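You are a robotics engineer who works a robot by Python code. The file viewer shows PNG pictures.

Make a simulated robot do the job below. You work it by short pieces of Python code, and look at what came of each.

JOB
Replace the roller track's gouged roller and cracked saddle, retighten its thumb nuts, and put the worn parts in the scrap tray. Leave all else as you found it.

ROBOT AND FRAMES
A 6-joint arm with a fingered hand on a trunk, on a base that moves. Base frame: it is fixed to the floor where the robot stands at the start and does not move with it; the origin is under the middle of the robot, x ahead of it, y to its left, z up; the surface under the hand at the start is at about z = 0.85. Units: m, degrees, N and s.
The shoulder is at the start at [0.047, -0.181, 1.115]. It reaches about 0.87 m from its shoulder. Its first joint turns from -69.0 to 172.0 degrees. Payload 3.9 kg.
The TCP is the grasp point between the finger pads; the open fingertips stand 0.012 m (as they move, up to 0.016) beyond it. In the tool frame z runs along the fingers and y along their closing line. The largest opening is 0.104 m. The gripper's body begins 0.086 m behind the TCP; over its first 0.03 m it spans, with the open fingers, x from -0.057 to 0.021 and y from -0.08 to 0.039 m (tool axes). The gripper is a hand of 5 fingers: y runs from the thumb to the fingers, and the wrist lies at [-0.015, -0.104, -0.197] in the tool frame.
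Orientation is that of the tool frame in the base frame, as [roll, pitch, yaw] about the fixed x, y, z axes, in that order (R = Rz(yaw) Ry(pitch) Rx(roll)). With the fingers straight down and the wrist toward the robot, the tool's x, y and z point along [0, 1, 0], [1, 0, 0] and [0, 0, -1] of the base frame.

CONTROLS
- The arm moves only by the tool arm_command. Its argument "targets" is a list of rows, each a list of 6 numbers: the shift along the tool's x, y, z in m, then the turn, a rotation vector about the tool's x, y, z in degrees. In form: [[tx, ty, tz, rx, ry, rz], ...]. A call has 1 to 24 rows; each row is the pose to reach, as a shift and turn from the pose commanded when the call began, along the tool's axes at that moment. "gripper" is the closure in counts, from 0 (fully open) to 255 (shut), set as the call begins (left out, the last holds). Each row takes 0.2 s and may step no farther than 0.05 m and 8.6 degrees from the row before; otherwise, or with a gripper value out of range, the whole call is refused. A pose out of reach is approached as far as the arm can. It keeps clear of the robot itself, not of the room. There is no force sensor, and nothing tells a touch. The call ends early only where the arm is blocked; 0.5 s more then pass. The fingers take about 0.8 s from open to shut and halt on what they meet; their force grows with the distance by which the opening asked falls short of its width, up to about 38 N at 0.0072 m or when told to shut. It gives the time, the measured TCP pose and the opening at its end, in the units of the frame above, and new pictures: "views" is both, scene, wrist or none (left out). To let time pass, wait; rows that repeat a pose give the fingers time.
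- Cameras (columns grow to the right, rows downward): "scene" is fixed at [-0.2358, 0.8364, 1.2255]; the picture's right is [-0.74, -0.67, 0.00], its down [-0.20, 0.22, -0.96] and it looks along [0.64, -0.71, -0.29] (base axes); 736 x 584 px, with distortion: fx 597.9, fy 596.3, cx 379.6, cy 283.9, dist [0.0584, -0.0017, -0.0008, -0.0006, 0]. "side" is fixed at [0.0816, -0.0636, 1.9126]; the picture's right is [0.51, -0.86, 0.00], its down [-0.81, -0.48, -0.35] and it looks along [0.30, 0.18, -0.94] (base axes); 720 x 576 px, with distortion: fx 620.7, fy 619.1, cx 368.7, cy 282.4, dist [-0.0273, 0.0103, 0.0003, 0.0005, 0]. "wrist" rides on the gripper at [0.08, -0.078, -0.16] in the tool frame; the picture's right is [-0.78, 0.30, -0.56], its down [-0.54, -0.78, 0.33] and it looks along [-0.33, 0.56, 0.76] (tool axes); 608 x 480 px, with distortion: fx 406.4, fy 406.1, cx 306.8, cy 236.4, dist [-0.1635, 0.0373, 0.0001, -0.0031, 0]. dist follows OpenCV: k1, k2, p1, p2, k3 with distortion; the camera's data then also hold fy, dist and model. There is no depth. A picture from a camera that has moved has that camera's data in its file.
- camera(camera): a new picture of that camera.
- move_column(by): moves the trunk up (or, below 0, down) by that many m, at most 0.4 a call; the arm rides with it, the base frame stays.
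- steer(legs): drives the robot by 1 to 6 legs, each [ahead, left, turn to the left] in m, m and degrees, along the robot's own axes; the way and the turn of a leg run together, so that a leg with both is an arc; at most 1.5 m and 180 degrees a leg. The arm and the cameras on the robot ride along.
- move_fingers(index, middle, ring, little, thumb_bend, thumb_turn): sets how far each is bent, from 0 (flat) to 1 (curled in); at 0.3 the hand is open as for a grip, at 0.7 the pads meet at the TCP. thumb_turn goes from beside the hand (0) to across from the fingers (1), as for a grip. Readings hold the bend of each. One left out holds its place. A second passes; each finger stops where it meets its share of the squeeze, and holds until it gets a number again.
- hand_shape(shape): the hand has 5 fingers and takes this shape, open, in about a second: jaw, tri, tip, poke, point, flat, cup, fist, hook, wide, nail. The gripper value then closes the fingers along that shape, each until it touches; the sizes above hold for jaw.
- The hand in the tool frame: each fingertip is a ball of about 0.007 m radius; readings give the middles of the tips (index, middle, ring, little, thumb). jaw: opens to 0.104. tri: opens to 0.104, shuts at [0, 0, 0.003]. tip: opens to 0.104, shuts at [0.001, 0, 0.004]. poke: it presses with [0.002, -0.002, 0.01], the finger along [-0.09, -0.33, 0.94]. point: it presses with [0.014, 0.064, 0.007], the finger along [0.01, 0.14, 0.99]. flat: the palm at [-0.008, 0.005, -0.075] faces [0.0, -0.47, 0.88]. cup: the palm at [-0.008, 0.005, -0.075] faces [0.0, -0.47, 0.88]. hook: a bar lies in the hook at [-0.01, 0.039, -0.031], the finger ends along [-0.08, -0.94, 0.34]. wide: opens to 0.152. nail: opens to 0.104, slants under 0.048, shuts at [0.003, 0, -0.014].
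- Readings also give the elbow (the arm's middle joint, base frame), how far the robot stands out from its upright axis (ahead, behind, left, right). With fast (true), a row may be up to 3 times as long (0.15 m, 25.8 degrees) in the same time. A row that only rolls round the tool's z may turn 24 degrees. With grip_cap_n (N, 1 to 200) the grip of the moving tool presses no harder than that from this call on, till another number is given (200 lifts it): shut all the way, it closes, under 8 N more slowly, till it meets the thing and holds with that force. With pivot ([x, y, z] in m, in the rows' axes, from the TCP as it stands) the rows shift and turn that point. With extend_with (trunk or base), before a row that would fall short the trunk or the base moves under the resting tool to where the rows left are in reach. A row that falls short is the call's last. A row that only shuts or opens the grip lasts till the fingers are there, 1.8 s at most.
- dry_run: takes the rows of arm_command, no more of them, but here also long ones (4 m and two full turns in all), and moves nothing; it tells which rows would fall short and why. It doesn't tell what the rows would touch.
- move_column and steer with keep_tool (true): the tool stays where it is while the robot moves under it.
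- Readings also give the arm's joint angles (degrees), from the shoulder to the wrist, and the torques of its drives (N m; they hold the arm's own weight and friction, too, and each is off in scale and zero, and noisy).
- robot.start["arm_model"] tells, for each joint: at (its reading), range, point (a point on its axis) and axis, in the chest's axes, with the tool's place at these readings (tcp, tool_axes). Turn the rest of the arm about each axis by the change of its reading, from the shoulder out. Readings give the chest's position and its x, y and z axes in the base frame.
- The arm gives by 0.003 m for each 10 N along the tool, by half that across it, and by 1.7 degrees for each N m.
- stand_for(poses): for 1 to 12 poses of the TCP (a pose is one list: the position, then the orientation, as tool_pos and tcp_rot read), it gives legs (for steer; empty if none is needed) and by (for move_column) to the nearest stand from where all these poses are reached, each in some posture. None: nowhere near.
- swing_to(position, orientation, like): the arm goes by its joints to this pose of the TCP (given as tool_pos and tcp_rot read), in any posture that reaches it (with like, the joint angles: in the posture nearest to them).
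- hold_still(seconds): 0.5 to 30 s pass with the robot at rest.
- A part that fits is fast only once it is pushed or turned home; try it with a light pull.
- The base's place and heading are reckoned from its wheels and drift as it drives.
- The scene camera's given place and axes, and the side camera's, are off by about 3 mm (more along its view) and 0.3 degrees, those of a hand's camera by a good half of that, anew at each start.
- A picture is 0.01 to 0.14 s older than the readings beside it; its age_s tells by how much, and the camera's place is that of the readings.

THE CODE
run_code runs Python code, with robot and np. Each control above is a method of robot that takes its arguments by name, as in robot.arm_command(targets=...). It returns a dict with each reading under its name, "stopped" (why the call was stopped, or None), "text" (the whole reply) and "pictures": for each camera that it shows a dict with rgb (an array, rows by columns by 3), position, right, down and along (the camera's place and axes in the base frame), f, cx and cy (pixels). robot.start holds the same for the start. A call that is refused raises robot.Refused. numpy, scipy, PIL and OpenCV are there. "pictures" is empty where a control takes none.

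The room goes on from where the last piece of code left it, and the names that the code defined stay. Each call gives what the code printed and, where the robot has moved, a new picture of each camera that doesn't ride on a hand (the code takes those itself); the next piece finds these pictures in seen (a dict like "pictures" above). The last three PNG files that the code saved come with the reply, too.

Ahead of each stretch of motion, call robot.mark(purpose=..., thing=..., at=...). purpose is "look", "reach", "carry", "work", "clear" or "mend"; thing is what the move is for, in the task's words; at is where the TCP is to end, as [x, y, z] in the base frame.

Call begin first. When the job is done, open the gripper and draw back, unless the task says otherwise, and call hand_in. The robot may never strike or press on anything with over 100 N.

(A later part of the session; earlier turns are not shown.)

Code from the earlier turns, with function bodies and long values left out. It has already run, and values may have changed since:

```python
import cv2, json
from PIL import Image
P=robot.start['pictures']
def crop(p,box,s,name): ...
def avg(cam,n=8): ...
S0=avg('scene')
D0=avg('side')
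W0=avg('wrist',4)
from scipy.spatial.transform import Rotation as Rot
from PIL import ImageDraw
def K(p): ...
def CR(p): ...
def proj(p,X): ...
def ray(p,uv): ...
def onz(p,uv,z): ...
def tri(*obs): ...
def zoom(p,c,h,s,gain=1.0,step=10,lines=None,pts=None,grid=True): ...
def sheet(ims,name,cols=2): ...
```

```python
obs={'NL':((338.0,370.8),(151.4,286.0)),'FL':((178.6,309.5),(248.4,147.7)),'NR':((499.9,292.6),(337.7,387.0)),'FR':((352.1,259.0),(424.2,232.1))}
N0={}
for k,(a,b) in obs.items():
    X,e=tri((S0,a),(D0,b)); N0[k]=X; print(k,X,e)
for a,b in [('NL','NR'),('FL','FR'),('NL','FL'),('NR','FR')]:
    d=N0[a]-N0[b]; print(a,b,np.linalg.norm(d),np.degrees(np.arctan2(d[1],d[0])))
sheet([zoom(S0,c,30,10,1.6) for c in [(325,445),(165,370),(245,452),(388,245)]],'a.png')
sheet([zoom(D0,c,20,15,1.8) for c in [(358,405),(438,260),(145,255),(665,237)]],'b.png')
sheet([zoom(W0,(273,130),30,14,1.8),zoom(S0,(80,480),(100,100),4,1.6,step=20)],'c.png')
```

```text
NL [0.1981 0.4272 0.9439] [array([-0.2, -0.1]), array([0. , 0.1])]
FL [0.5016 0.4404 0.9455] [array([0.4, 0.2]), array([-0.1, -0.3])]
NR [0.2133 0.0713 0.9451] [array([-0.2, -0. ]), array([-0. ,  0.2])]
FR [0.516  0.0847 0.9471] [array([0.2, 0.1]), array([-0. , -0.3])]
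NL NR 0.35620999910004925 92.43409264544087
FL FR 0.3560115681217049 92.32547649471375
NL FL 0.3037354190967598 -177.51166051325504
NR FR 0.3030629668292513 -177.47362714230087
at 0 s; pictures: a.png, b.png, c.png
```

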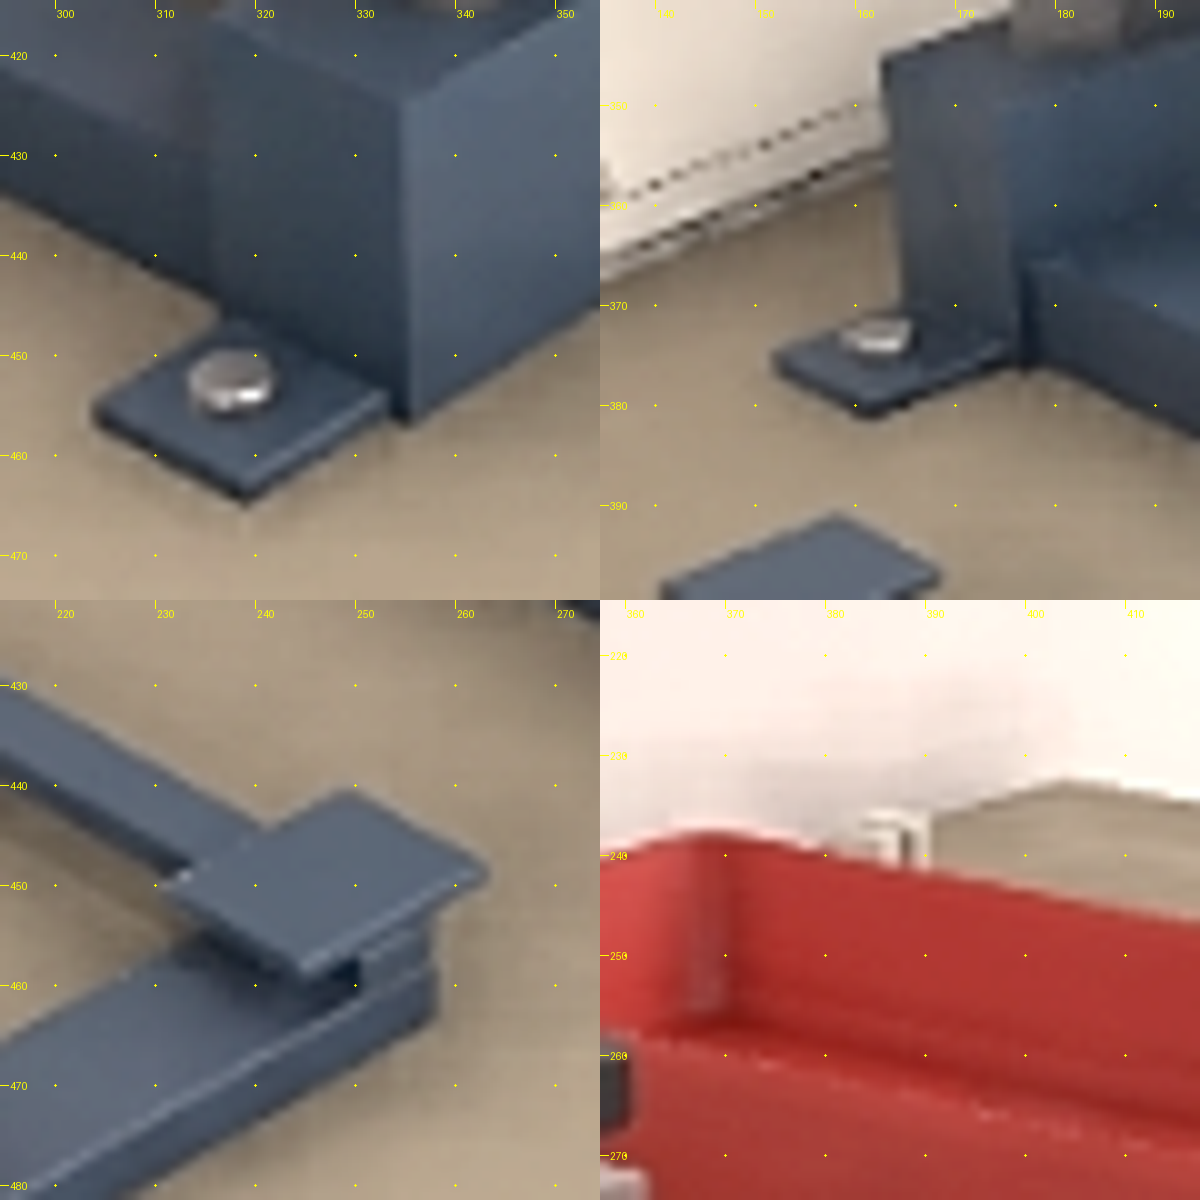

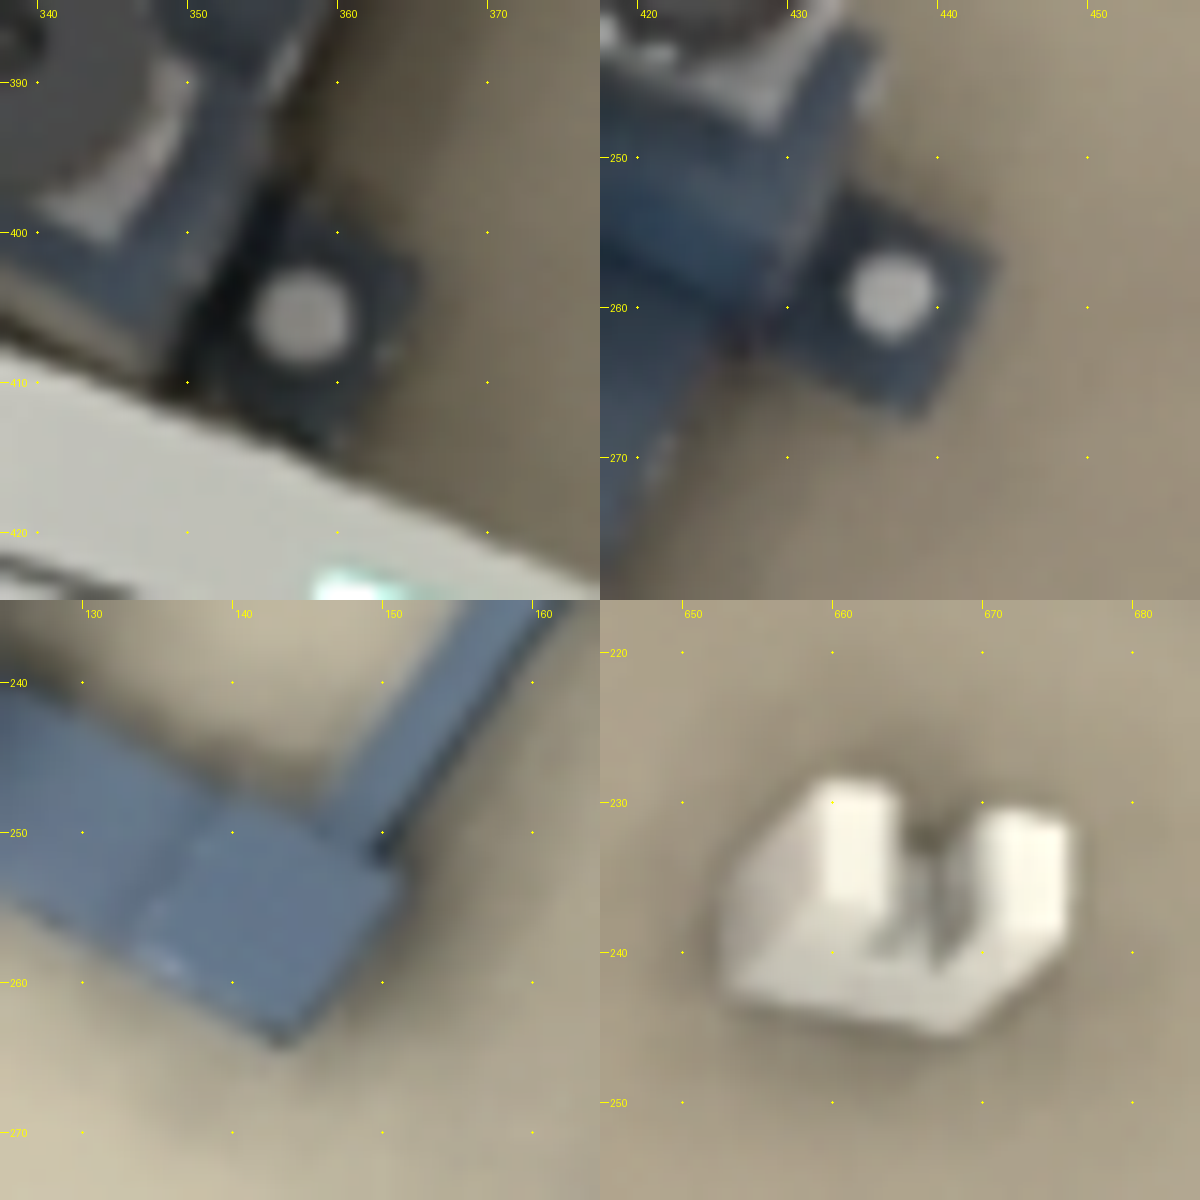

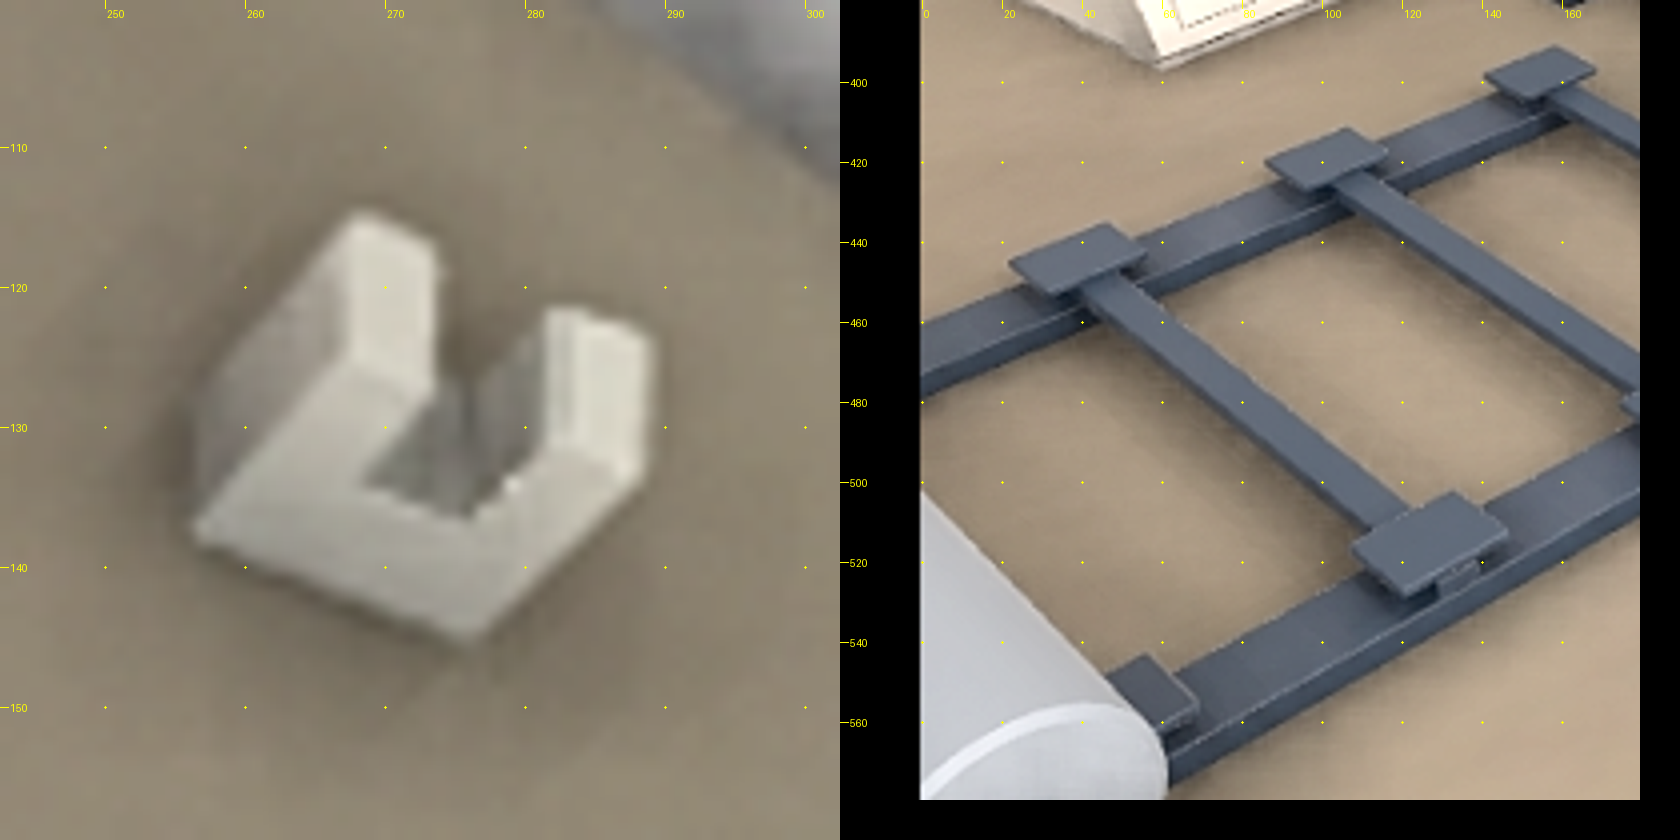

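```python
th=np.radians(2.45); U=np.array([np.cos(th),np.sin(th),0]); V=np.array([-np.sin(th),np.cos(th),0]); Z=np.array([0,0,1.])
O=np.mean(list(N0.values()),0); O[2]=0
def T(u,v,z): return O+u*U+v*V+z*Z
def iT(X): d=np.asarray(X)-O; return np.array([d@U,d@V,d[2]])
def onplane(p,uv,n,X0):
    d=ray(p,uv); return p['position']+d*((X0-p['position'])@n)/(d@n)
print(O,{k:iT(v) for k,v in N0.items()})
def show(n,X): print(n,np.round(X,4),'track',np.round(iT(X),4))
X,e=tri((S0,(244.8,458.5)),(D0,(133,257.5)));show('rack pad',X);print(e)
X,e=tri((S0,(263.2,448.5)),(D0,(143.3,264)));show('rack pad2',X);print(e)
X,e=tri((S0,(335,424.5)),(D0,(144.3,296.7)));show('rail top corner',X);print(e)
X,e=tri((S0,(161.8,372.5)),(D0,(239.3,164.7)));show('bolt FL',X);print(e)
X,e=tri((W0,(256.3,138)),(D0,(652.8,242.6)));show('saddle corner',X);print(e)
X,e=tri((W0,(276,145.3)),(D0,(668.3,245.6)));show('saddle corner',X);print(e)
X,e=tri((W0,(267.5,114.5)),(D0,(659,228.3)));show('saddle corner',X);print(e)
X,e=tri((W0,(289.2,123.5)),(D0,(675.7,231.2)));show('saddle corner',X);print(e)
X,e=tri((W0,(288.4,133.7)),(D0,(675.3,239)));show('saddle corner',X);print(e)
X,e=tri((W0,(267.3,125.5)),(D0,(659,236.7)));show('saddle corner',X);print(e)
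un=iT(N0['NL'])[0]
for du in [0.010,0.011,0.012]:
  print(du)
  for n,uv in [('bar corner top',(334.5,401.5)),('bar corner bot',(334.5,407.3)),('sad1 bl',(365.3,402.6)),('sad1 br',(381.7,394.2)),('sad2 bl',(399.6,383.7)),('sad2 br',(414.6,375.3)),('sad4 bl',(457,350.8)),('sad4 br',(468.6,344.5)),('sad5 bl',(481,337.7)),('sad5 br',(491.7,331.4))]:
    show(n,onplane(S0,uv,U,T(un-du,0,0)))
for n,uv in [('rail top',(335,424.5)),('rail bot',(335.3,457.3))]:
    show(n,onplane(S0,uv,U,T(un-0.015,0,0)))
c=N0['NL']; d=c-S0['position']; d[2]=0; d/=np.linalg.norm(d)
for n,uv in [('head L',(323.5,372)),('head R',(352.7,372)),('head bot',(352.7,382.5)),('hub L',(331.4,390)),('hub R',(345.5,390)),('hub bot',(345.5,393)),('post L',(331.5,408)),('post R',(346.4,408)),('post bot',(346.4,412))]:
    X=onplane(S0,uv,d,c); print(n,np.linalg.norm((X-c)[:2]),X[2])
```

```text
[0.3572 0.2559 0.    ] {'NL': array([-0.1516,  0.178 ,  0.9439]), 'FL': array([0.1521, 0.1782, 0.9455]), 'NR': array([-0.1517, -0.1783,  0.9451]), 'FR': array([ 0.1513, -0.1779,  0.9471])}
rack pad [0.234  0.5285 0.8687] track [-0.1115  0.2776  0.8687]
[array([-0.4, -0.2]), array([0. , 0.2])]
rack pad2 [0.2339 0.5045 0.8689] track [-0.1126  0.2537  0.8689]
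[array([0.1, 0. ]), array([-0. , -0.1])]
rail top corner [0.1813 0.45   0.8949] track [-0.1675  0.2014  0.8949]
[array([-0.8, -0.3]), array([0. , 0.5])]
bolt FL [0.4966 0.4765 0.8637] track [0.1487 0.2145 0.8637]
[array([0.6, 0.3]), array([-0.1, -0.5])]
saddle corner [ 0.7663 -0.2822  0.8412] track [ 0.3856 -0.5551  0.8412]
[array([0., 0.]), array([-0., -0.])]
saddle corner [ 0.7729 -0.3086  0.8453] track [ 0.3911 -0.5818  0.8453]
[array([0.3, 0.1]), array([-0.2, -0.1])]
saddle corner [ 0.7789 -0.2748  0.8736] track [ 0.3986 -0.5482  0.8736]
[array([-0., -0.]), array([0., 0.])]
saddle corner [ 0.7883 -0.3036  0.8751] track [ 0.4068 -0.5774  0.8751]
[array([-0.1, -0.1]), array([0.1, 0. ])]
saddle corner [ 0.7734 -0.3089  0.8743] track [ 0.3917 -0.582   0.8743]
[array([-0.2, -0.1]), array([0.1, 0. ])]
saddle corner [ 0.7621 -0.281   0.8746] track [ 0.3815 -0.5538  0.8746]
[array([-0.2, -0.1]), array([0.1, 0. ])]
0.01
bar corner top [0.1874 0.443  0.9167] track [-0.1616  0.1942  0.9167]
bar corner bot [0.1874 0.4432 0.9099] track [-0.1616  0.1944  0.9099]
sad1 bl [0.1896 0.3933 0.8948] track [-0.1616  0.1444  0.8948]
sad1 br [0.1908 0.364  0.8937] track [-0.1616  0.1151  0.8937]
sad2 bl [0.1923 0.3298 0.8942] track [-0.1616  0.0809  0.8942]
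sad2 br [0.1936 0.2992 0.8941] track [-0.1616  0.0503  0.8941]
sad4 bl [0.1978 0.2016 0.8951] track [-0.1616 -0.0474  0.8951]
sad4 br [0.199  0.1716 0.8948] track [-0.1616 -0.0774  0.8948]
sad5 bl [0.2005 0.1378 0.8945] track [-0.1616 -0.1113  0.8945]
sad5 br [0.2018 0.107  0.895 ] track [-0.1616 -0.1421  0.895 ]
0.011
bar corner top [0.1864 0.444  0.9175] track [-0.1626  0.1953  0.9175]
bar corner bot [0.1864 0.4442 0.9107] track [-0.1626  0.1955  0.9107]
sad1 bl [0.1885 0.3944 0.8956] track [-0.1626  0.1456  0.8956]
sad1 br [0.1898 0.3652 0.8945] track [-0.1626  0.1163  0.8945]
sad2 bl [0.1912 0.331  0.895 ] track [-0.1626  0.0822  0.895 ]
sad2 br [0.1925 0.3005 0.8949] track [-0.1626  0.0516  0.8949]
sad4 bl [0.1967 0.2032 0.8959] track [-0.1626 -0.0458  0.8959]
sad4 br [0.198  0.1733 0.8956] track [-0.1626 -0.0757  0.8956]
sad5 bl [0.1994 0.1395 0.8953] track [-0.1626 -0.1096  0.8953]
sad5 br [0.2007 0.1088 0.8959] track [-0.1626 -0.1403  0.8959]
0.012
bar corner top [0.1854 0.445  0.9183] track [-0.1636  0.1963  0.9183]
bar corner bot [0.1853 0.4452 0.9115] track [-0.1636  0.1965  0.9115]
sad1 bl [0.1875 0.3955 0.8964] track [-0.1636  0.1467  0.8964]
sad1 br [0.1887 0.3663 0.8953] track [-0.1636  0.1175  0.8953]
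sad2 bl [0.1902 0.3323 0.8958] track [-0.1636  0.0835  0.8958]
sad2 br [0.1915 0.3018 0.8957] track [-0.1636  0.053   0.8957]
sad4 bl [0.1956 0.2048 0.8967] track [-0.1636 -0.0442  0.8967]
sad4 br [0.1969 0.1749 0.8964] track [-0.1636 -0.0741  0.8964]
sad5 bl [0.1983 0.1412 0.8962] track [-0.1636 -0.1078  0.8962]
sad5 br [0.1997 0.1106 0.8967] track [-0.1636 -0.1384  0.8967]
rail top [0.1822 0.4479 0.8932] track [-0.1666  0.1993  0.8932]
rail bot [0.1822 0.4486 0.8535] track [-0.1666  0.2     0.8535]
head L 0.015488648415653457 0.9429081868757279
head R 0.016175820884358292 0.9417152744660051
head bot 0.01602025610049341 0.9290977268398605
hub L 0.007430018958928586 0.920952871773194
hub R 0.008001678415215136 0.9203239209425311
hub bot 0.007945100572529671 0.9166723104694006
post L 0.007800341487892416 0.8989309284325389
post R 0.008658046410492663 0.8982086999716323
post bot 0.008584298684910771 0.89325006362644
at 0 s; pictures: none, as the robot has not moved
```

```python
ZB=0.852
for n,uv in [('edge1',(0,247)),('edge2',(200,366)),('edge3',(440,490)),('edge4',(570,575)),('board bl',(206.5,124)),('board br',(400.5,197)),('tray nl',(448,362)),('far edge',(720,227)),('far edge',(480,120))]:
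    show(n,onz(D0,uv,ZB))
for n,uv in [('edge',(218,584)),('edge',(500,368)),('board bl',(60,396)),('bench far right corner',(404,232.5))]:
    show(n,onz(S0,uv,ZB))
X,e=tri((S0,(222,158.5)),(D0,(443,43)));show('board top right',X);print(e)
for n,a,b in [('tray nl top',(467,281),(447,358)),('tray nr top',(507,264),(534,404)),('tray fl top',(324,249),(538,182)),('tray fr top',(368,237.5),(617,217))]:
    X,e=tri((S0,a),(D0,b));show(n,X);print(e)
def circ(c,a,b,r,n=40): t=np.linspace(0,2*np.pi,n)[:,None]; return c+r*(np.cos(t)*a+np.sin(t)*b)
def cyl(c,ax,r,L,cam):
    ax=ax/np.linalg.norm(ax); d=cam['position']-c; d=d-(d@ax)*ax; D=np.linalg.norm(d); d/=D; s=np.cross(ax,d)
    al=r/D; e1=al*d+np.sqrt(1-al*al)*s; e2=al*d-np.sqrt(1-al*al)*s
    t=np.linspace(-L/2,L/2,12)[:,None]
    return [circ(c+ax*L/2,d,s,r),circ(c-ax*L/2,d,s,r),c+r*e1+t*ax,c+r*e2+t*ax]
def rollers(cam,r=0.024,z=0.902,L=0.27): return sum([cyl(T(0,0.001+0.064*k,z),U,r,L,cam) for k in range(-2,3)],[])
zoom(D0,(295,275),(130,115),5,1.8,step=20,lines=rollers(D0)).save('a.png')
zoom(S0,(345,340),(150,80),5,1.5,step=20,lines=rollers(S0)).save('b.png')
crop(S0,(440,0,736,584),2,'c.png')
```

```text
edge1 [0.1249 0.7686 0.852 ] track [-0.2102  0.5222  0.852 ]
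edge2 [0.1346 0.3095 0.852 ] track [-0.2202  0.0631  0.852 ]
edge3 [ 0.1677 -0.1471  0.852 ] track [-0.2066 -0.3945  0.852 ]
edge4 [ 0.1596 -0.3826  0.852 ] track [-0.2248 -0.6294  0.852 ]
board bl [0.5445 0.5935 0.852 ] track [0.2015 0.3293 0.852 ]
board br [0.6001 0.1741 0.852 ] track [ 0.2391 -0.0921  0.852 ]
tray nl [ 0.3616 -0.0574  0.852 ] track [-0.009  -0.3132  0.852 ]
far edge [ 0.856  -0.3785  0.852 ] track [ 0.4712 -0.6551  0.852 ]
far edge [0.8351 0.1231 0.852 ] track [ 0.4717 -0.1531  0.852 ]
edge [0.1258 0.6313 0.852 ] track [-0.2152  0.3849  0.852 ]
edge [0.1719 0.1281 0.852 ] track [-0.1906 -0.1197  0.852 ]
board bl [0.5545 0.5873 0.852 ] track [0.2113 0.3227 0.852 ]
bench far right corner [ 0.8791 -0.4956  0.852 ] track [ 0.4892 -0.7731  0.852 ]
board top right [0.7444 0.1933 1.1205] track [ 0.3841 -0.0791  1.1205]
[array([0., 0.]), array([-0. , -0.1])]
tray nl top [ 0.3536 -0.0524  0.907 ] track [-0.0168 -0.3078  0.907 ]
[array([0.8, 0.2]), array([ 0., -1.])]
tray nr top [ 0.3607 -0.2085  0.9063] track [-0.0164 -0.4642  0.9063]
[array([1.8, 0.4]), array([ 0. , -2.4])]
tray fl top [ 0.7294 -0.0402  0.9085] track [ 0.3592 -0.3117  0.9085]
[array([0.1, 0. ]), array([-0. , -0.1])]
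tray fr top [ 0.7387 -0.1935  0.9078] track [ 0.3619 -0.4653  0.9078]
[array([0.3, 0.1]), array([-0. , -0.4])]
at 0 s; pictures: a.png, b.png, c.png
```

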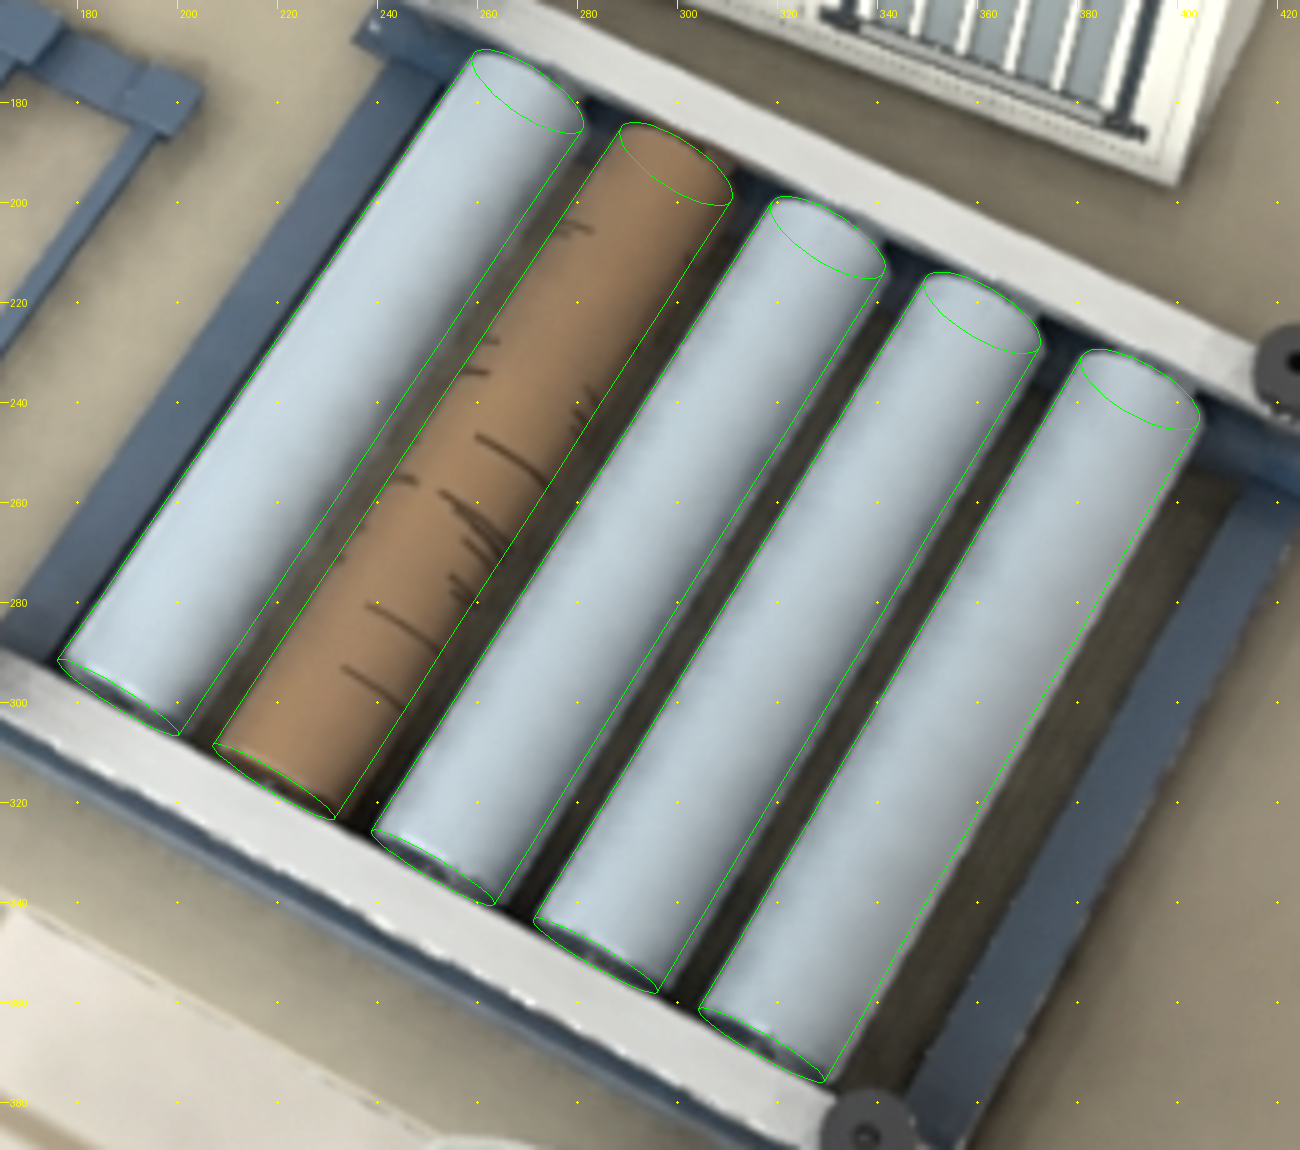

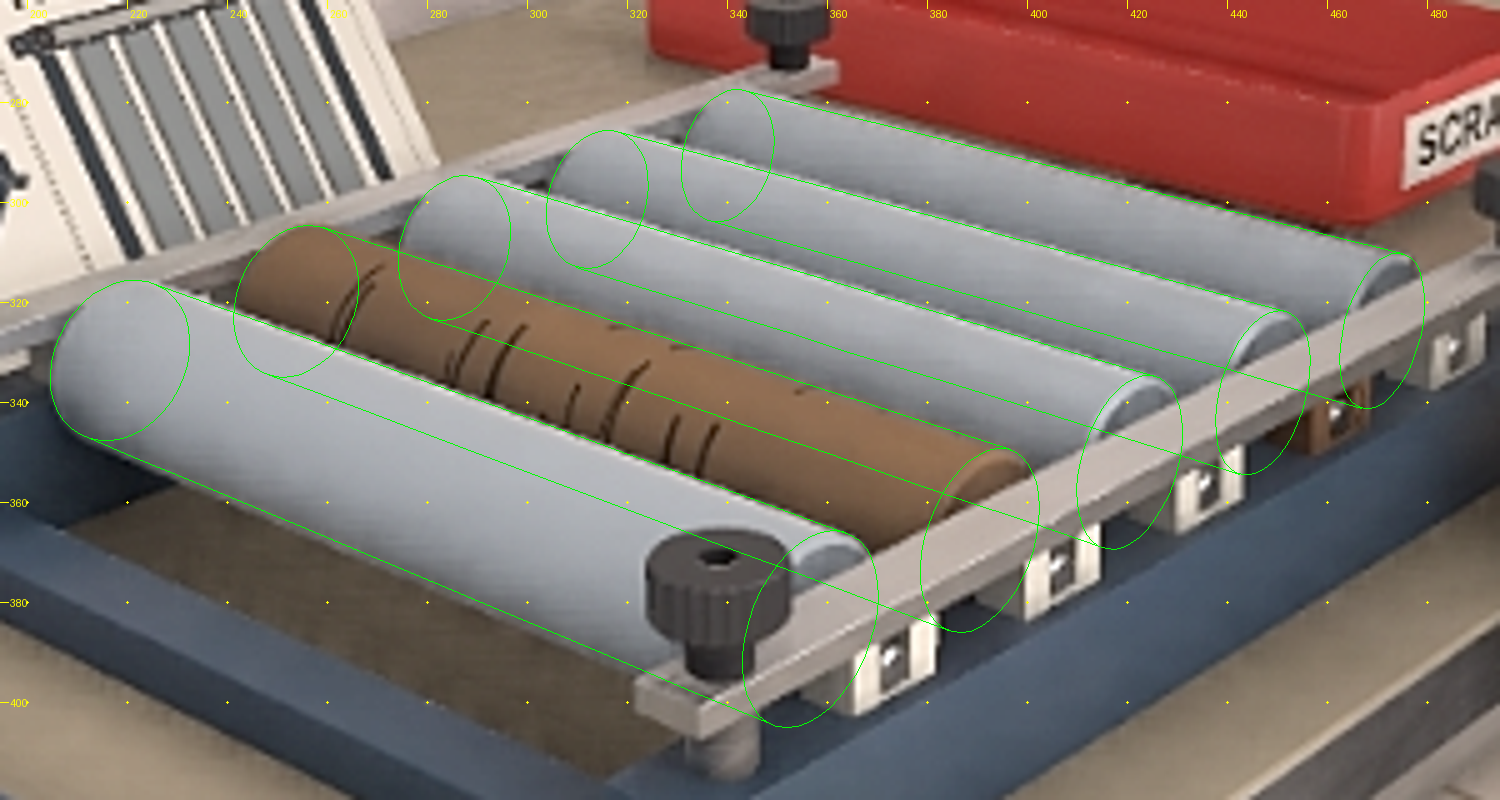

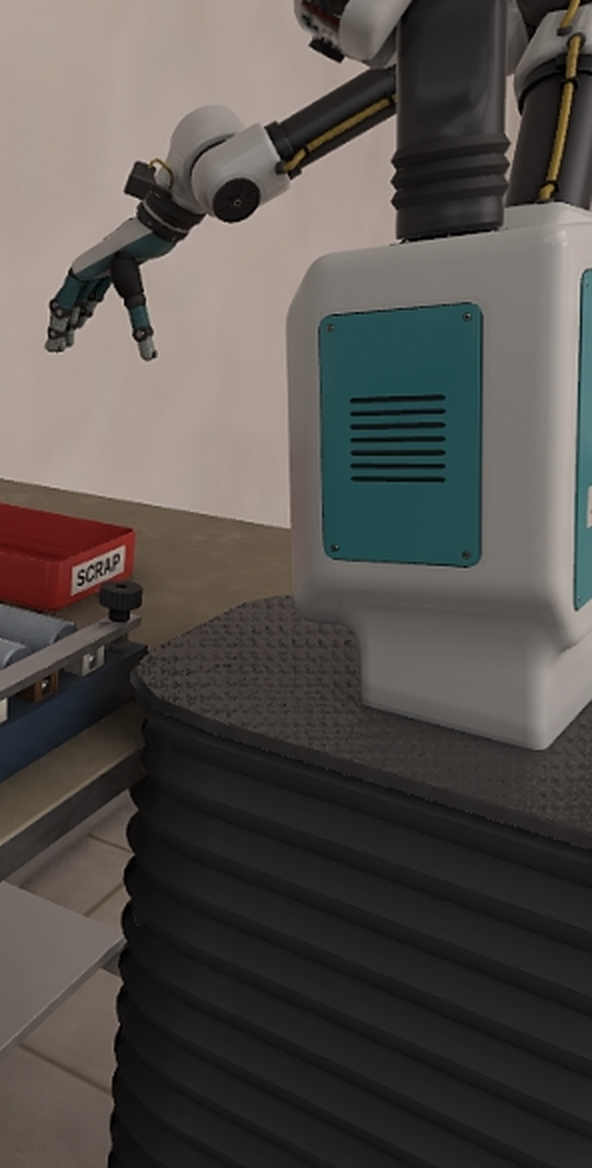

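```python
AM=robot.start['arm_model']
Q0=np.array(AM['at']); RNG=np.array(AM['range']); PT=np.array(AM['point']); AX=np.array(AM['axis']); 
JI=[0,1,3,4,5,6]
AXn=np.array([a/np.linalg.norm(a) if np.linalg.norm(a)>0 else a for a in AX])
def orth(M): u,s,vt=np.linalg.svd(M); return u@vt
R0c=orth(np.array(AM['tool_axes']).T); P0c=np.array(AM['tcp'])
def rod(a,t):
    Kx=np.array([[0,-a[2],a[1]],[a[2],0,-a[0]],[-a[1],a[0],0]]); return np.eye(3)+np.sin(t)*Kx+(1-np.cos(t))*Kx@Kx
def fk(q,full=False):
    R=np.eye(3); p=np.zeros(3); pts=[]; axs=[]
    for j in JI:
        pts.append(R@PT[j]+p); axs.append(R@AXn[j])
        Rj=rod(AXn[j],np.radians(q[j]-Q0[j])); p=R@(PT[j]-Rj@PT[j])+p; R=R@Rj
    P=R@P0c+p; Rt=R@R0c
    return (P,Rt,np.array(pts),np.array(axs)) if full else (P,Rt)
def ik(P,R,q0,it=40):
    q=np.array(q0,float)
    for i in range(it):
        p,r,pts,axs=fk(q,True)
        e=np.r_[P-p,0.3*Rot.from_matrix(R@r.T).as_rotvec()]
        if np.linalg.norm(e)<1e-5: return q,True
        J=np.vstack([np.cross(axs,p-pts).T,0.3*axs.T])
        dq=np.degrees(J.T@np.linalg.solve(J@J.T+1e-5*np.eye(6),e)); m=np.abs(dq).max()
        if m>15: dq*=15/m
        q[JI]+=dq; q=np.clip(q,RNG[:,0],RNG[:,1])
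    return q,False
def down(yaw): return Rot.from_euler('xyz',[180,0,yaw],degrees=True).as_matrix()
CH0=np.array(robot.start['chest position']); CA0=orth(np.array(robot.start['chest axes']).T)
def tochest(P,R,base=(0,0,0),dz=0):
    Rb=Rot.from_euler('z',base[2],degrees=True).as_matrix()
    c=Rb@(CH0+[0,0,dz])+[base[0],base[1],0]; A=Rb@CA0
    return A.T@(P-c),A.T@R
print(ik(*tochest(np.array(robot.start['tool_pos']),down(90)),Q0))
def yawrange(P,base,dz=0,y0=120):
    q,ok=ik(*tochest(P,down(y0),base,dz),Q0,80)
    if not ok: return None
    out=[]
    for s in (-1,1):
        qq=q.copy(); y=y0
        while abs(y-y0)<300:
            q2,ok=ik(*tochest(P,down(y+s*5),base,dz),qq,15)
            if not ok or np.abs(q2-qq).max()>20: break
            qq=q2; y+=s*5
        out.append(y)
    return out,np.round(q).astype(int).tolist()
for dz in [0,0.1,0.2]:
  for base in [(0,0,0),(-0.15,0.3,0),(-0.15,0.45,0),(-0.05,0.3,0),(-0.05,0.45,0)]:
    print(dz,base)
    for k in N0: print('   ',k,yawrange(N0[k]-[0,0,0.008],base,dz))
```

```text
(array([  6.    , 141.067 ,   0.    , 128.4407,  99.3522, -29.6167,  52.2539]), True)
0 (0, 0, 0)
    NL None
    FL None
    NR None
    FR None
0 (-0.15, 0.3, 0)
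    NL None
    FL None
    NR None
    FR None
0 (-0.15, 0.45, 0)
    NL None
    FL None
    NR None
    FR None
0 (-0.05, 0.3, 0)
    NL None
    FL None
    NR None
    FR None
0 (-0.05, 0.45, 0)
    NL None
    FL None
    NR None
    FR None
0.1 (0, 0, 0)
    NL None
    FL None
    NR None
    FR None
0.1 (-0.15, 0.3, 0)
    NL None
    FL None
    NR None
    FR None
0.1 (-0.15, 0.45, 0)
    NL None
    FL None
    NR None
    FR ([115, 120], [-60, 147, 0, 63, 40, 34, 85])
0.1 (-0.05, 0.3, 0)
    NL None
    FL None
    NR None
    FR None
0.1 (-0.05, 0.45, 0)
    NL None
    FL None
    NR None
    FR ([115, 180], [-43, 131, 0, 92, 26, 17, 81])
0.2 (0, 0, 0)
    NL None
    FL None
    NR None
    FR None
0.2 (-0.15, 0.3, 0)
    NL None
    FL None
    NR ([65, 130], [-52, 114, 0, 128, -24, -25, 110])
    FR None
0.2 (-0.15, 0.45, 0)
    NL None
    FL None
    NR None
    FR None
0.2 (-0.05, 0.3, 0)
    NL None
    FL None
    NR None
    FR None
0.2 (-0.05, 0.45, 0)
    NL None
    FL None
    NR None
    FR ([115, 140], [-59, 142, 0, 92, 86, 20, 30])
at 0 s; pictures: none, as the robot has not moved
```

```python
import time
rng=np.random.default_rng(0)
def ikall(P,R,n=25):
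    sols=[]
    for i in range(n):
        q0=rng.uniform(RNG[:,0],RNG[:,1]); q,ok=ik(P,R,q0,50)
        if ok and not any(np.abs(q-s).max()<3 for s in sols): sols.append(q)
    return sols
t=time.time()
for dz in [0,0.2]:
  for base in [(-0.15,0.4,0)]:
    for k in ['NL','FR']:
      for yaw in [0,45,90,135,180]:
        print(dz,base,k,yaw,[np.round(s).astype(int).tolist() for s in ikall(*tochest(N0[k]-[0,0,0.008],down(yaw),base,dz),15)])
print(time.time()-t)
for yaws in [[90],[60,150],[90,180]]:
    r=robot.stand_for(poses=[list(N0[k]-[0,0,0.008])+[180,0,y] for k in N0 for y in yaws]); print(yaws,r['text'])
```

```text
0 (-0.15, 0.4, 0) NL 0 []
0 (-0.15, 0.4, 0) NL 45 []
0 (-0.15, 0.4, 0) NL 90 []
0 (-0.15, 0.4, 0) NL 135 []
0 (-0.15, 0.4, 0) NL 180 []
0 (-0.15, 0.4, 0) FR 0 [[77, -2, 0, 40, -40, -107, 79]]
0 (-0.15, 0.4, 0) FR 45 [[64, 2, 0, 71, -24, -98, 34]]
0 (-0.15, 0.4, 0) FR 90 [[62, 12, 0, 80, 12, -97, -2]]
0 (-0.15, 0.4, 0) FR 135 [[74, 28, 0, 44, -134, 94, 121], [72, 19, 0, 63, 41, -102, -42]]
0 (-0.15, 0.4, 0) FR 180 []
0.2 (-0.15, 0.4, 0) NL 0 []
0.2 (-0.15, 0.4, 0) NL 45 []
0.2 (-0.15, 0.4, 0) NL 90 []
0.2 (-0.15, 0.4, 0) NL 135 []
0.2 (-0.15, 0.4, 0) NL 180 [[10, -14, 0, 114, -155, 113, 101]]
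0.2 (-0.15, 0.4, 0) FR 0 [[68, -2, 0, 21, -38, -84, 97]]
0.2 (-0.15, 0.4, 0) FR 45 [[48, 2, 0, 61, -25, -74, 45]]
0.2 (-0.15, 0.4, 0) FR 90 [[45, 11, 0, 70, 11, -71, -4], [46, 25, 0, 61, -153, 65, 167]]
0.2 (-0.15, 0.4, 0) FR 135 [[59, 17, 0, 49, 42, -80, -56]]
0.2 (-0.15, 0.4, 0) FR 180 []
7.2672319412231445
[90] legs: None
by: None
[60, 150] legs: None
by: None
[90, 180] legs: None
by: None
at 0 s; pictures: scene, side
```

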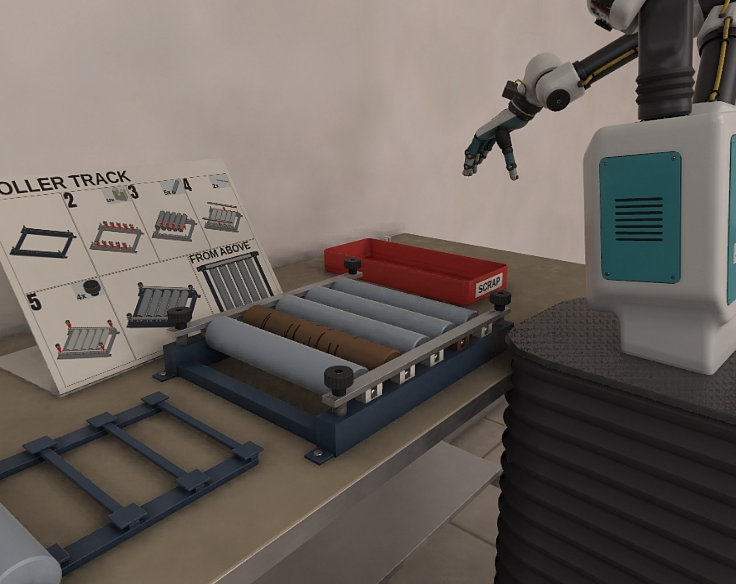

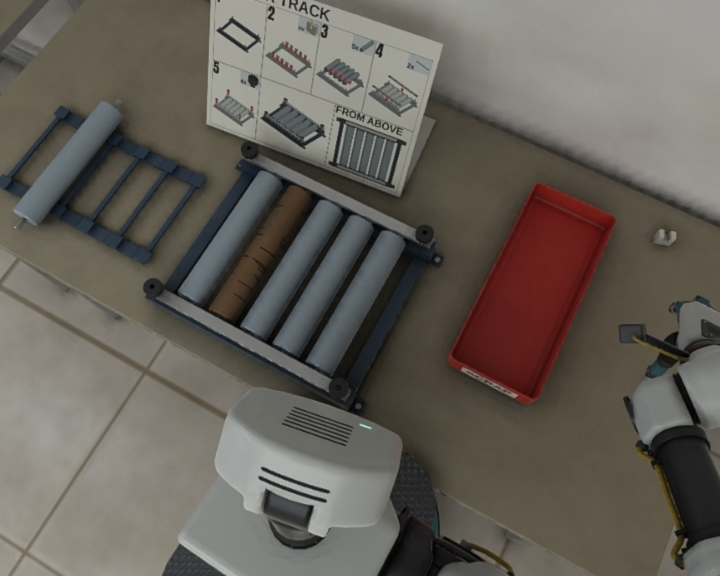

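```python
def lineint(js):
    A=np.zeros((3,3)); b=np.zeros(3)
    for j in js: M=np.eye(3)-np.outer(AXn[j],AXn[j]); A+=M; b+=M@PT[j]
    X=np.linalg.solve(A,b); return X,[np.linalg.norm(np.cross(X-PT[j],AXn[j])) for j in js]
SH,e1=lineint([0,1]); WC,e2=lineint([4,5,6]); print(SH,e1,WC,e2, R0c.T@(WC-P0c))
WT=R0c.T@(WC-P0c)
def rodv(a,t):
    Kx=np.array([[0,-a[2],a[1]],[a[2],0,-a[0]],[-a[1],a[0],0]]); t=t[...,None,None]; return np.eye(3)+np.sin(t)*Kx+(1-np.cos(t))*(Kx@Kx)
def sp1(w,u,v):
    up=u-(u@w)[...,None]*w; vp=v-(v@w)[...,None]*w
    return np.arctan2(np.cross(up,vp)@w,(up*vp).sum(-1))
def sp2(w1,w2,u,v,s):
    c=w1@w2; al=(c*(u@w2)-v@w1)/(c*c-1); be=(c*(v@w1)-u@w2)/(c*c-1); x=np.cross(w1,w2)
    g2=((u*u).sum(-1)-al**2-be**2-2*al*be*c)/(x@x)
    z=al[...,None]*w1+be[...,None]*w2+s*np.sqrt(np.where(g2>=0,g2,np.nan))[...,None]*x
    return sp1(w1,z,v),sp1(w2,u,z)
def mv(R,v): return np.einsum('...ij,...j->...i',R,v)
def aik(P,R,s1,s2):
    W=P+R@WT; d2=((W-SH)**2).sum(-1); w=AXn[3]; u=WC-PT[3]; v=SH-PT[3]
    up=u-(u@w)*w; vp=v-(v@w)*w; dp2=d2-((u-v)@w)**2; t0=sp1(w,u,v)
    cs=(up@up+vp@vp-dp2)/(2*np.linalg.norm(up)*np.linalg.norm(vp)); cs=np.where(np.abs(cs)<=1,cs,np.nan)
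    t4=t0-np.arccos(cs)*np.sign(t0); R4=rodv(w,t4)
    u=R4@(WC-PT[3])+PT[3]-SH
    t1,t2=sp2(AXn[0],AXn[1],u,W-SH,s1)
    Ra=rodv(AXn[0],t1)@rodv(AXn[1],t2)@R4
    M=np.swapaxes(Ra,-1,-2)@R@R0c.T
    t5,t6=sp2(AXn[4],AXn[5],np.broadcast_to(AXn[6],W.shape),M@AXn[6],s2)
    M7=np.swapaxes(rodv(AXn[4],t5)@rodv(AXn[5],t6),-1,-2)@M
    n=np.cross(AXn[6],[0,1,0]); t7=sp1(AXn[6],np.broadcast_to(n,W.shape),M7@n)
    q=np.degrees(np.stack([t1,t2,0*t1,t4,t5,t6,t7],-1))+Q0
    mid=RNG.mean(1); q=(q-mid+180)%360-180+mid
    return q
def marg(q):
    m=np.minimum(q-RNG[:,0],RNG[:,1]-q)[...,JI].min(-1); return np.where(np.isnan(m),-99,m)
for s1 in (1,-1):
  for s2 in (1,-1): print(s1,s2,aik(P0c[None],R0c[None],s1,s2))
YW=np.arange(-90,330,5.); RY=np.array([down(y) for y in YW])
def runs(ok):
    best=(0,0,0); i=0
    while i<len(ok):
        if ok[i]:
            j=i
            while j+1<len(ok) and ok[j+1]: j+=1
            if j-i>best[0]: best=(j-i,i,j)
            i=j
        i+=1
    return best
def yr(P,base,dz,s1,s2,m=3):
    p,R=tochest(P,RY,base,dz); q=aik(np.broadcast_to(p,(len(YW),3)),R,s1,s2); ok=marg(q)>m
    jump=np.r_[False,np.abs(np.diff(q,axis=0)).max(1)>25]; b=runs(ok&~jump)
    return (int(YW[b[1]]),int(YW[b[2]])) if b[0] else None
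import warnings; warnings.filterwarnings('ignore')
for dz in [0.0,0.22]:
  for s1,s2 in [(1,1),(1,-1),(-1,1),(-1,-1)]:
    print('dz',dz,s1,s2,'  cols y=',np.arange(0.1,-0.81,-0.1))
    for x in np.arange(0.8,0.09,-0.1):
        print('%.1f'%x,' '.join('%10s'%(('%d..%d'%r) if (r:=yr(np.array([x,y,0.937]),(0,0,0),dz,s1,s2)) else '-') for y in np.arange(0.1,-0.81,-0.1)))
```

```text
8.66 100.25 -29.16  52.16]]
-1 -1 [[   6.24    142.1       0.      128.66    -79.7487   29.1537 -127.8395]]
dz 0.0 1 1   cols y= [ 0.1  0.  -0.1 -0.2 -0.3 -0.4 -0.5 -0.6 -0.7 -0.8]
0.8          -          -    80..115    70..110     75..95          -          -          -          -          -
0.7   140..165   105..175    25..175    15..165    10..155    15..135    25..105          -          -          -
0.6          -          -     85..90   120..135    80..150    50..150   -20..145    -5..115     30..65          -
0.5          -          -          -   130..150    90..165    65..160   115..150     15..70   -20..105          -
0.4          -          -          -   145..180   170..190   180..185   170..175   145..150    -10..10    -15..40
0.3          -          -          -   195..205   215..220          -          -          -          -   -45..-20
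0.2          -          -          -          -          -          -          -          -          -          -
0.1          -          -          -          -          -          -          -          -          -          -
dz 0.0 1 -1   cols y= [ 0.1  0.  -0.1 -0.2 -0.3 -0.4 -0.5 -0.6 -0.7 -0.8]
0.8          -          -          -          -          -          -          -          -          -          -
0.7   155..165   140..175     25..75   110..165   105..155    95..135    85..105          -          -          -
0.6          -          -          -   120..135   120..150   110..150   100..145    85..115     60..65          -
0.5          -          -          -   140..150   135..165    65..105   115..150    95..145     25..55          -
0.4          -          -          -   155..180   170..190   180..185   170..175   145..150     -5..10     10..40
0.3          -          -          -   195..205   215..220          -          -          -          -   -25..-20
0.2          -          -          -          -          -          -          -          -          -          -
0.1          -          -          -          -          -          -          -          -          -          -
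dz 0.0 -1 1   cols y= [ 0.1  0.  -0.1 -0.2 -0.3 -0.4 -0.5 -0.6 -0.7 -0.8]
0.8          -          -          -          -          -          -          -          -          -          -
0.7          -          -          -          -          -          -          -          -          -          -
0.6          -          -          -          -          -     85..90     55..95     30..75          -          -
0.5          -          -          -          -    90..140    50..145     15..70    -15..70    -15..85          -
0.4          -          -          -   145..165   170..190   180..245    -90..20     -85..5    -50..10    -15..40
0.3          -          -          -   195..210   215..260   230..275   220..255   260..315   -85..-35   -45..-20
0.2          -          -          -          -   265..270          -          -          -   240..265   -70..-55
0.1          -          -          -          -          -          -          -          -          -          -
dz 0.0 -1 -1   cols y= [ 0.1  0.  -0.1 -0.2 -0.3 -0.4 -0.5 -0.6 -0.7 -0.8]
0.8          -          -          -          -          -          -          -          -          -          -
0.7          -          -          -          -          -          -          -          -          -          -
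0.6          -          -          -          -          -   105..160    95..140     30..65          -          -
0.5          -          -          -          -   130..185   120..205   115..180    -15..70    -15..60          -
0.4          -          -          -   150..190   170..225   180..250   170..325     -85..5    -50..10    -15..40
0.3          -          -          -   195..220   215..260   230..325   220..325   185..315   -85..-35   -45..-20
0.2          -          -          -          -   265..270          -          -          -   240..265   -70..-55
0.1          -          -          -          -          -          -          -          -          -          -
dz 0.22 1 1   cols y= [ 0.1  0.  -0.1 -0.2 -0.3 -0.4 -0.5 -0.6 -0.7 -0.8]
0.8          -          -          -          -          -          -          -          -          -          -
0.7   130..140    90..155    40..155    30..150    25..135    30..115     60..75          -          -          -
0.6   160..195   115..200    70..205   -15..195   -20..180   -15..155    -5..130     15..95          -          -
0.5          -   135..180    90..180    -5..185     0..185    -5..185   -50..165   -25..125      0..85          -
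0.4          -   155..165   105..180    50..190    10..195     15..85     -5..55    -45..45   -35..105      5..55
0.3          -          -   160..185   145..205   180..215     15..45   175..210   145..180     -65..0    -30..75
0.2          -          -          -   190..225   225..240   240..260   240..265   180..225   265..315   -50..-20
0.1          -          -          -          -   260..270          -          -          -   245..270   -70..-50
dz 0.22 1 -1   cols y= [ 0.1  0.  -0.1 -0.2 -0.3 -0.4 -0.5 -0.6 -0.7 -0.8]
0.8          -          -          -          -          -          -          -          -          -          -
0.7          -   140..155     40..75   110..150    95..135    90..115          -          -          -          -
0.6   165..195   150..200   130..205   110..195   105..180   100..155    90..130     75..95          -          -
0.5          -   155..180   130..180     -5..65   115..185   110..185   100..165    85..125     35..50          -
0.4          -   160..165   130..180   125..190   130..195   135..195   130..185   110..150      5..65     15..40
0.3          -          -   160..185   145..205   180..215   190..220   175..210   145..180     -40..0    -15..45
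0.2          -          -          -   190..225   225..240   240..260   240..315   180..225   265..315   -45..-20
0.1          -          -          -          -   260..270          -          -          -   245..270   -70..-50
dz 0.22 -1 1   cols y= [ 0.1  0.  -0.1 -0.2 -0.3 -0.4 -0.5 -0.6 -0.7 -0.8]
0.8          -          -          -          -          -          -          -          -          -          -
0.7          -          -          -          -          -          -          -          -          -          -
0.6          -          -          -          -          -          -          -          -          -          -
0.5          -          -          -          -   140..155    70..105     35..90     45..65          -          -
0.4          -          -          -          -    85..135     45..85     -5..55    -10..45     15..60          -
0.3          -          -          -   145..175   180..200   190..245      0..15    -50..-5     -25..0     15..35
0.2          -          -          -   190..225   225..265   240..325   240..265   255..300   -60..-45   -25..-20
0.1          -          -          -          -   260..275          -          -          -          -          -
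dz 0.22 -1 -1   cols y= [ 0.1  0.  -0.1 -0.2 -0.3 -0.4 -0.5 -0.6 -0.7 -0.8]
0.8          -          -          -          -          -          -          -          -          -          -
0.7          -          -          -          -          -          -          -          -          -          -
0.6          -          -          -          -          -          -          -          -          -          -
0.5          -          -          -          -   120..155    95..140    85..115     45..50          -          -
0.4          -          -          -          -   150..205   145..185     -5..45    -10..45     15..55          -
0.3          -          -          -   145..200   180..235   190..275    -80..15    -50..-5     -25..0     15..35
0.2          -          -          -   190..225   225..265   240..325   240..315   255..300   -60..-45   -25..-20
0.1          -          -          -          -   260..275          -          -          -          -          -
at 0 s; pictures: none, as the robot has not moved
```

```python
zoom(S0,(380,470),(170,114),4,2.5,step=40).save('a.png')
zoom(D0,(360,288),(360,288),2,2.0,step=40).save('b.png')
for z in [0,0.5,1.0,1.2255]: print(z,proj(D0,[-0.2358,0.8364,z]))
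for z in [0,0.1,0.2,0.3,0.4,0.5]:
    print(z,onz(S0,(443,441),z),onz(S0,(500,471),z),onz(S0,(400,560),z))
for n,uv in [('a',(506,337)),('b',(520,352)),('c',(585,297)),('d',(736,427))]:
    print(n,[onz(S0,uv,z) for z in (0.88,0.92,0.96)])
print([onz(D0,(438,505),z) for z in (0.88,0.92,0.96)],[onz(D0,(410,452),z) for z in (0.88,0.92,0.96)],[onz(D0,(165,570),z) for z in (0.88,0.92,0.96)])
```

```text
0 [ 58.9465 443.2009]
0.5 [-44.033  420.4273]
1.0 [-249.9538  375.0576]
1.2255 [-434.8587  335.8611]
0 [ 0.9201 -0.7869  0.    ] [ 0.6635 -0.7673  0.    ] [ 0.649  -0.2199  0.    ]
0.1 [ 0.8258 -0.6544  0.1   ] [ 0.5901 -0.6365  0.1   ] [ 0.5768 -0.1337  0.1   ]
0.2 [ 0.7315 -0.522   0.2   ] [ 0.5167 -0.5056  0.2   ] [ 0.5046 -0.0476  0.2   ]
0.3 [ 0.6372 -0.3895  0.3   ] [ 0.4434 -0.3747  0.3   ] [0.4324 0.0386 0.3   ]
0.4 [ 0.5428 -0.2571  0.4   ] [ 0.37   -0.2439  0.4   ] [0.3602 0.1248 0.4   ]
0.5 [ 0.4485 -0.1246  0.5   ] [ 0.2966 -0.113   0.5   ] [0.288 0.211 0.5  ]
a [array([0.1932, 0.079 , 0.88  ]), array([0.1436, 0.1667, 0.92  ]), array([0.0939, 0.2544, 0.96  ])]
b [array([0.1488, 0.1153, 0.88  ]), array([0.1043, 0.1988, 0.92  ]), array([0.0597, 0.2823, 0.96  ])]
c [array([ 0.189 , -0.1876,  0.88  ]), array([ 0.1398, -0.069 ,  0.92  ]), array([0.0906, 0.0495, 0.96  ])]
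d [array([-0.1255,  0.1373,  0.88  ]), array([-0.1383,  0.2183,  0.92  ]), array([-0.1511,  0.2992,  0.96  ])]
[array([ 0.144, -0.153,  0.88 ]), array([ 0.1416, -0.1495,  0.92  ]), array([ 0.1392, -0.1461,  0.96  ])] [array([ 0.1921, -0.0753,  0.88  ]), array([ 0.1879, -0.0748,  0.92  ]), array([ 0.1836, -0.0743,  0.96  ])] [array([-0.152 ,  0.1588,  0.88  ]), array([-0.143 ,  0.1502,  0.92  ]), array([-0.1339,  0.1416,  0.96  ])]
at 0 s; pictures: a.png, b.png
```

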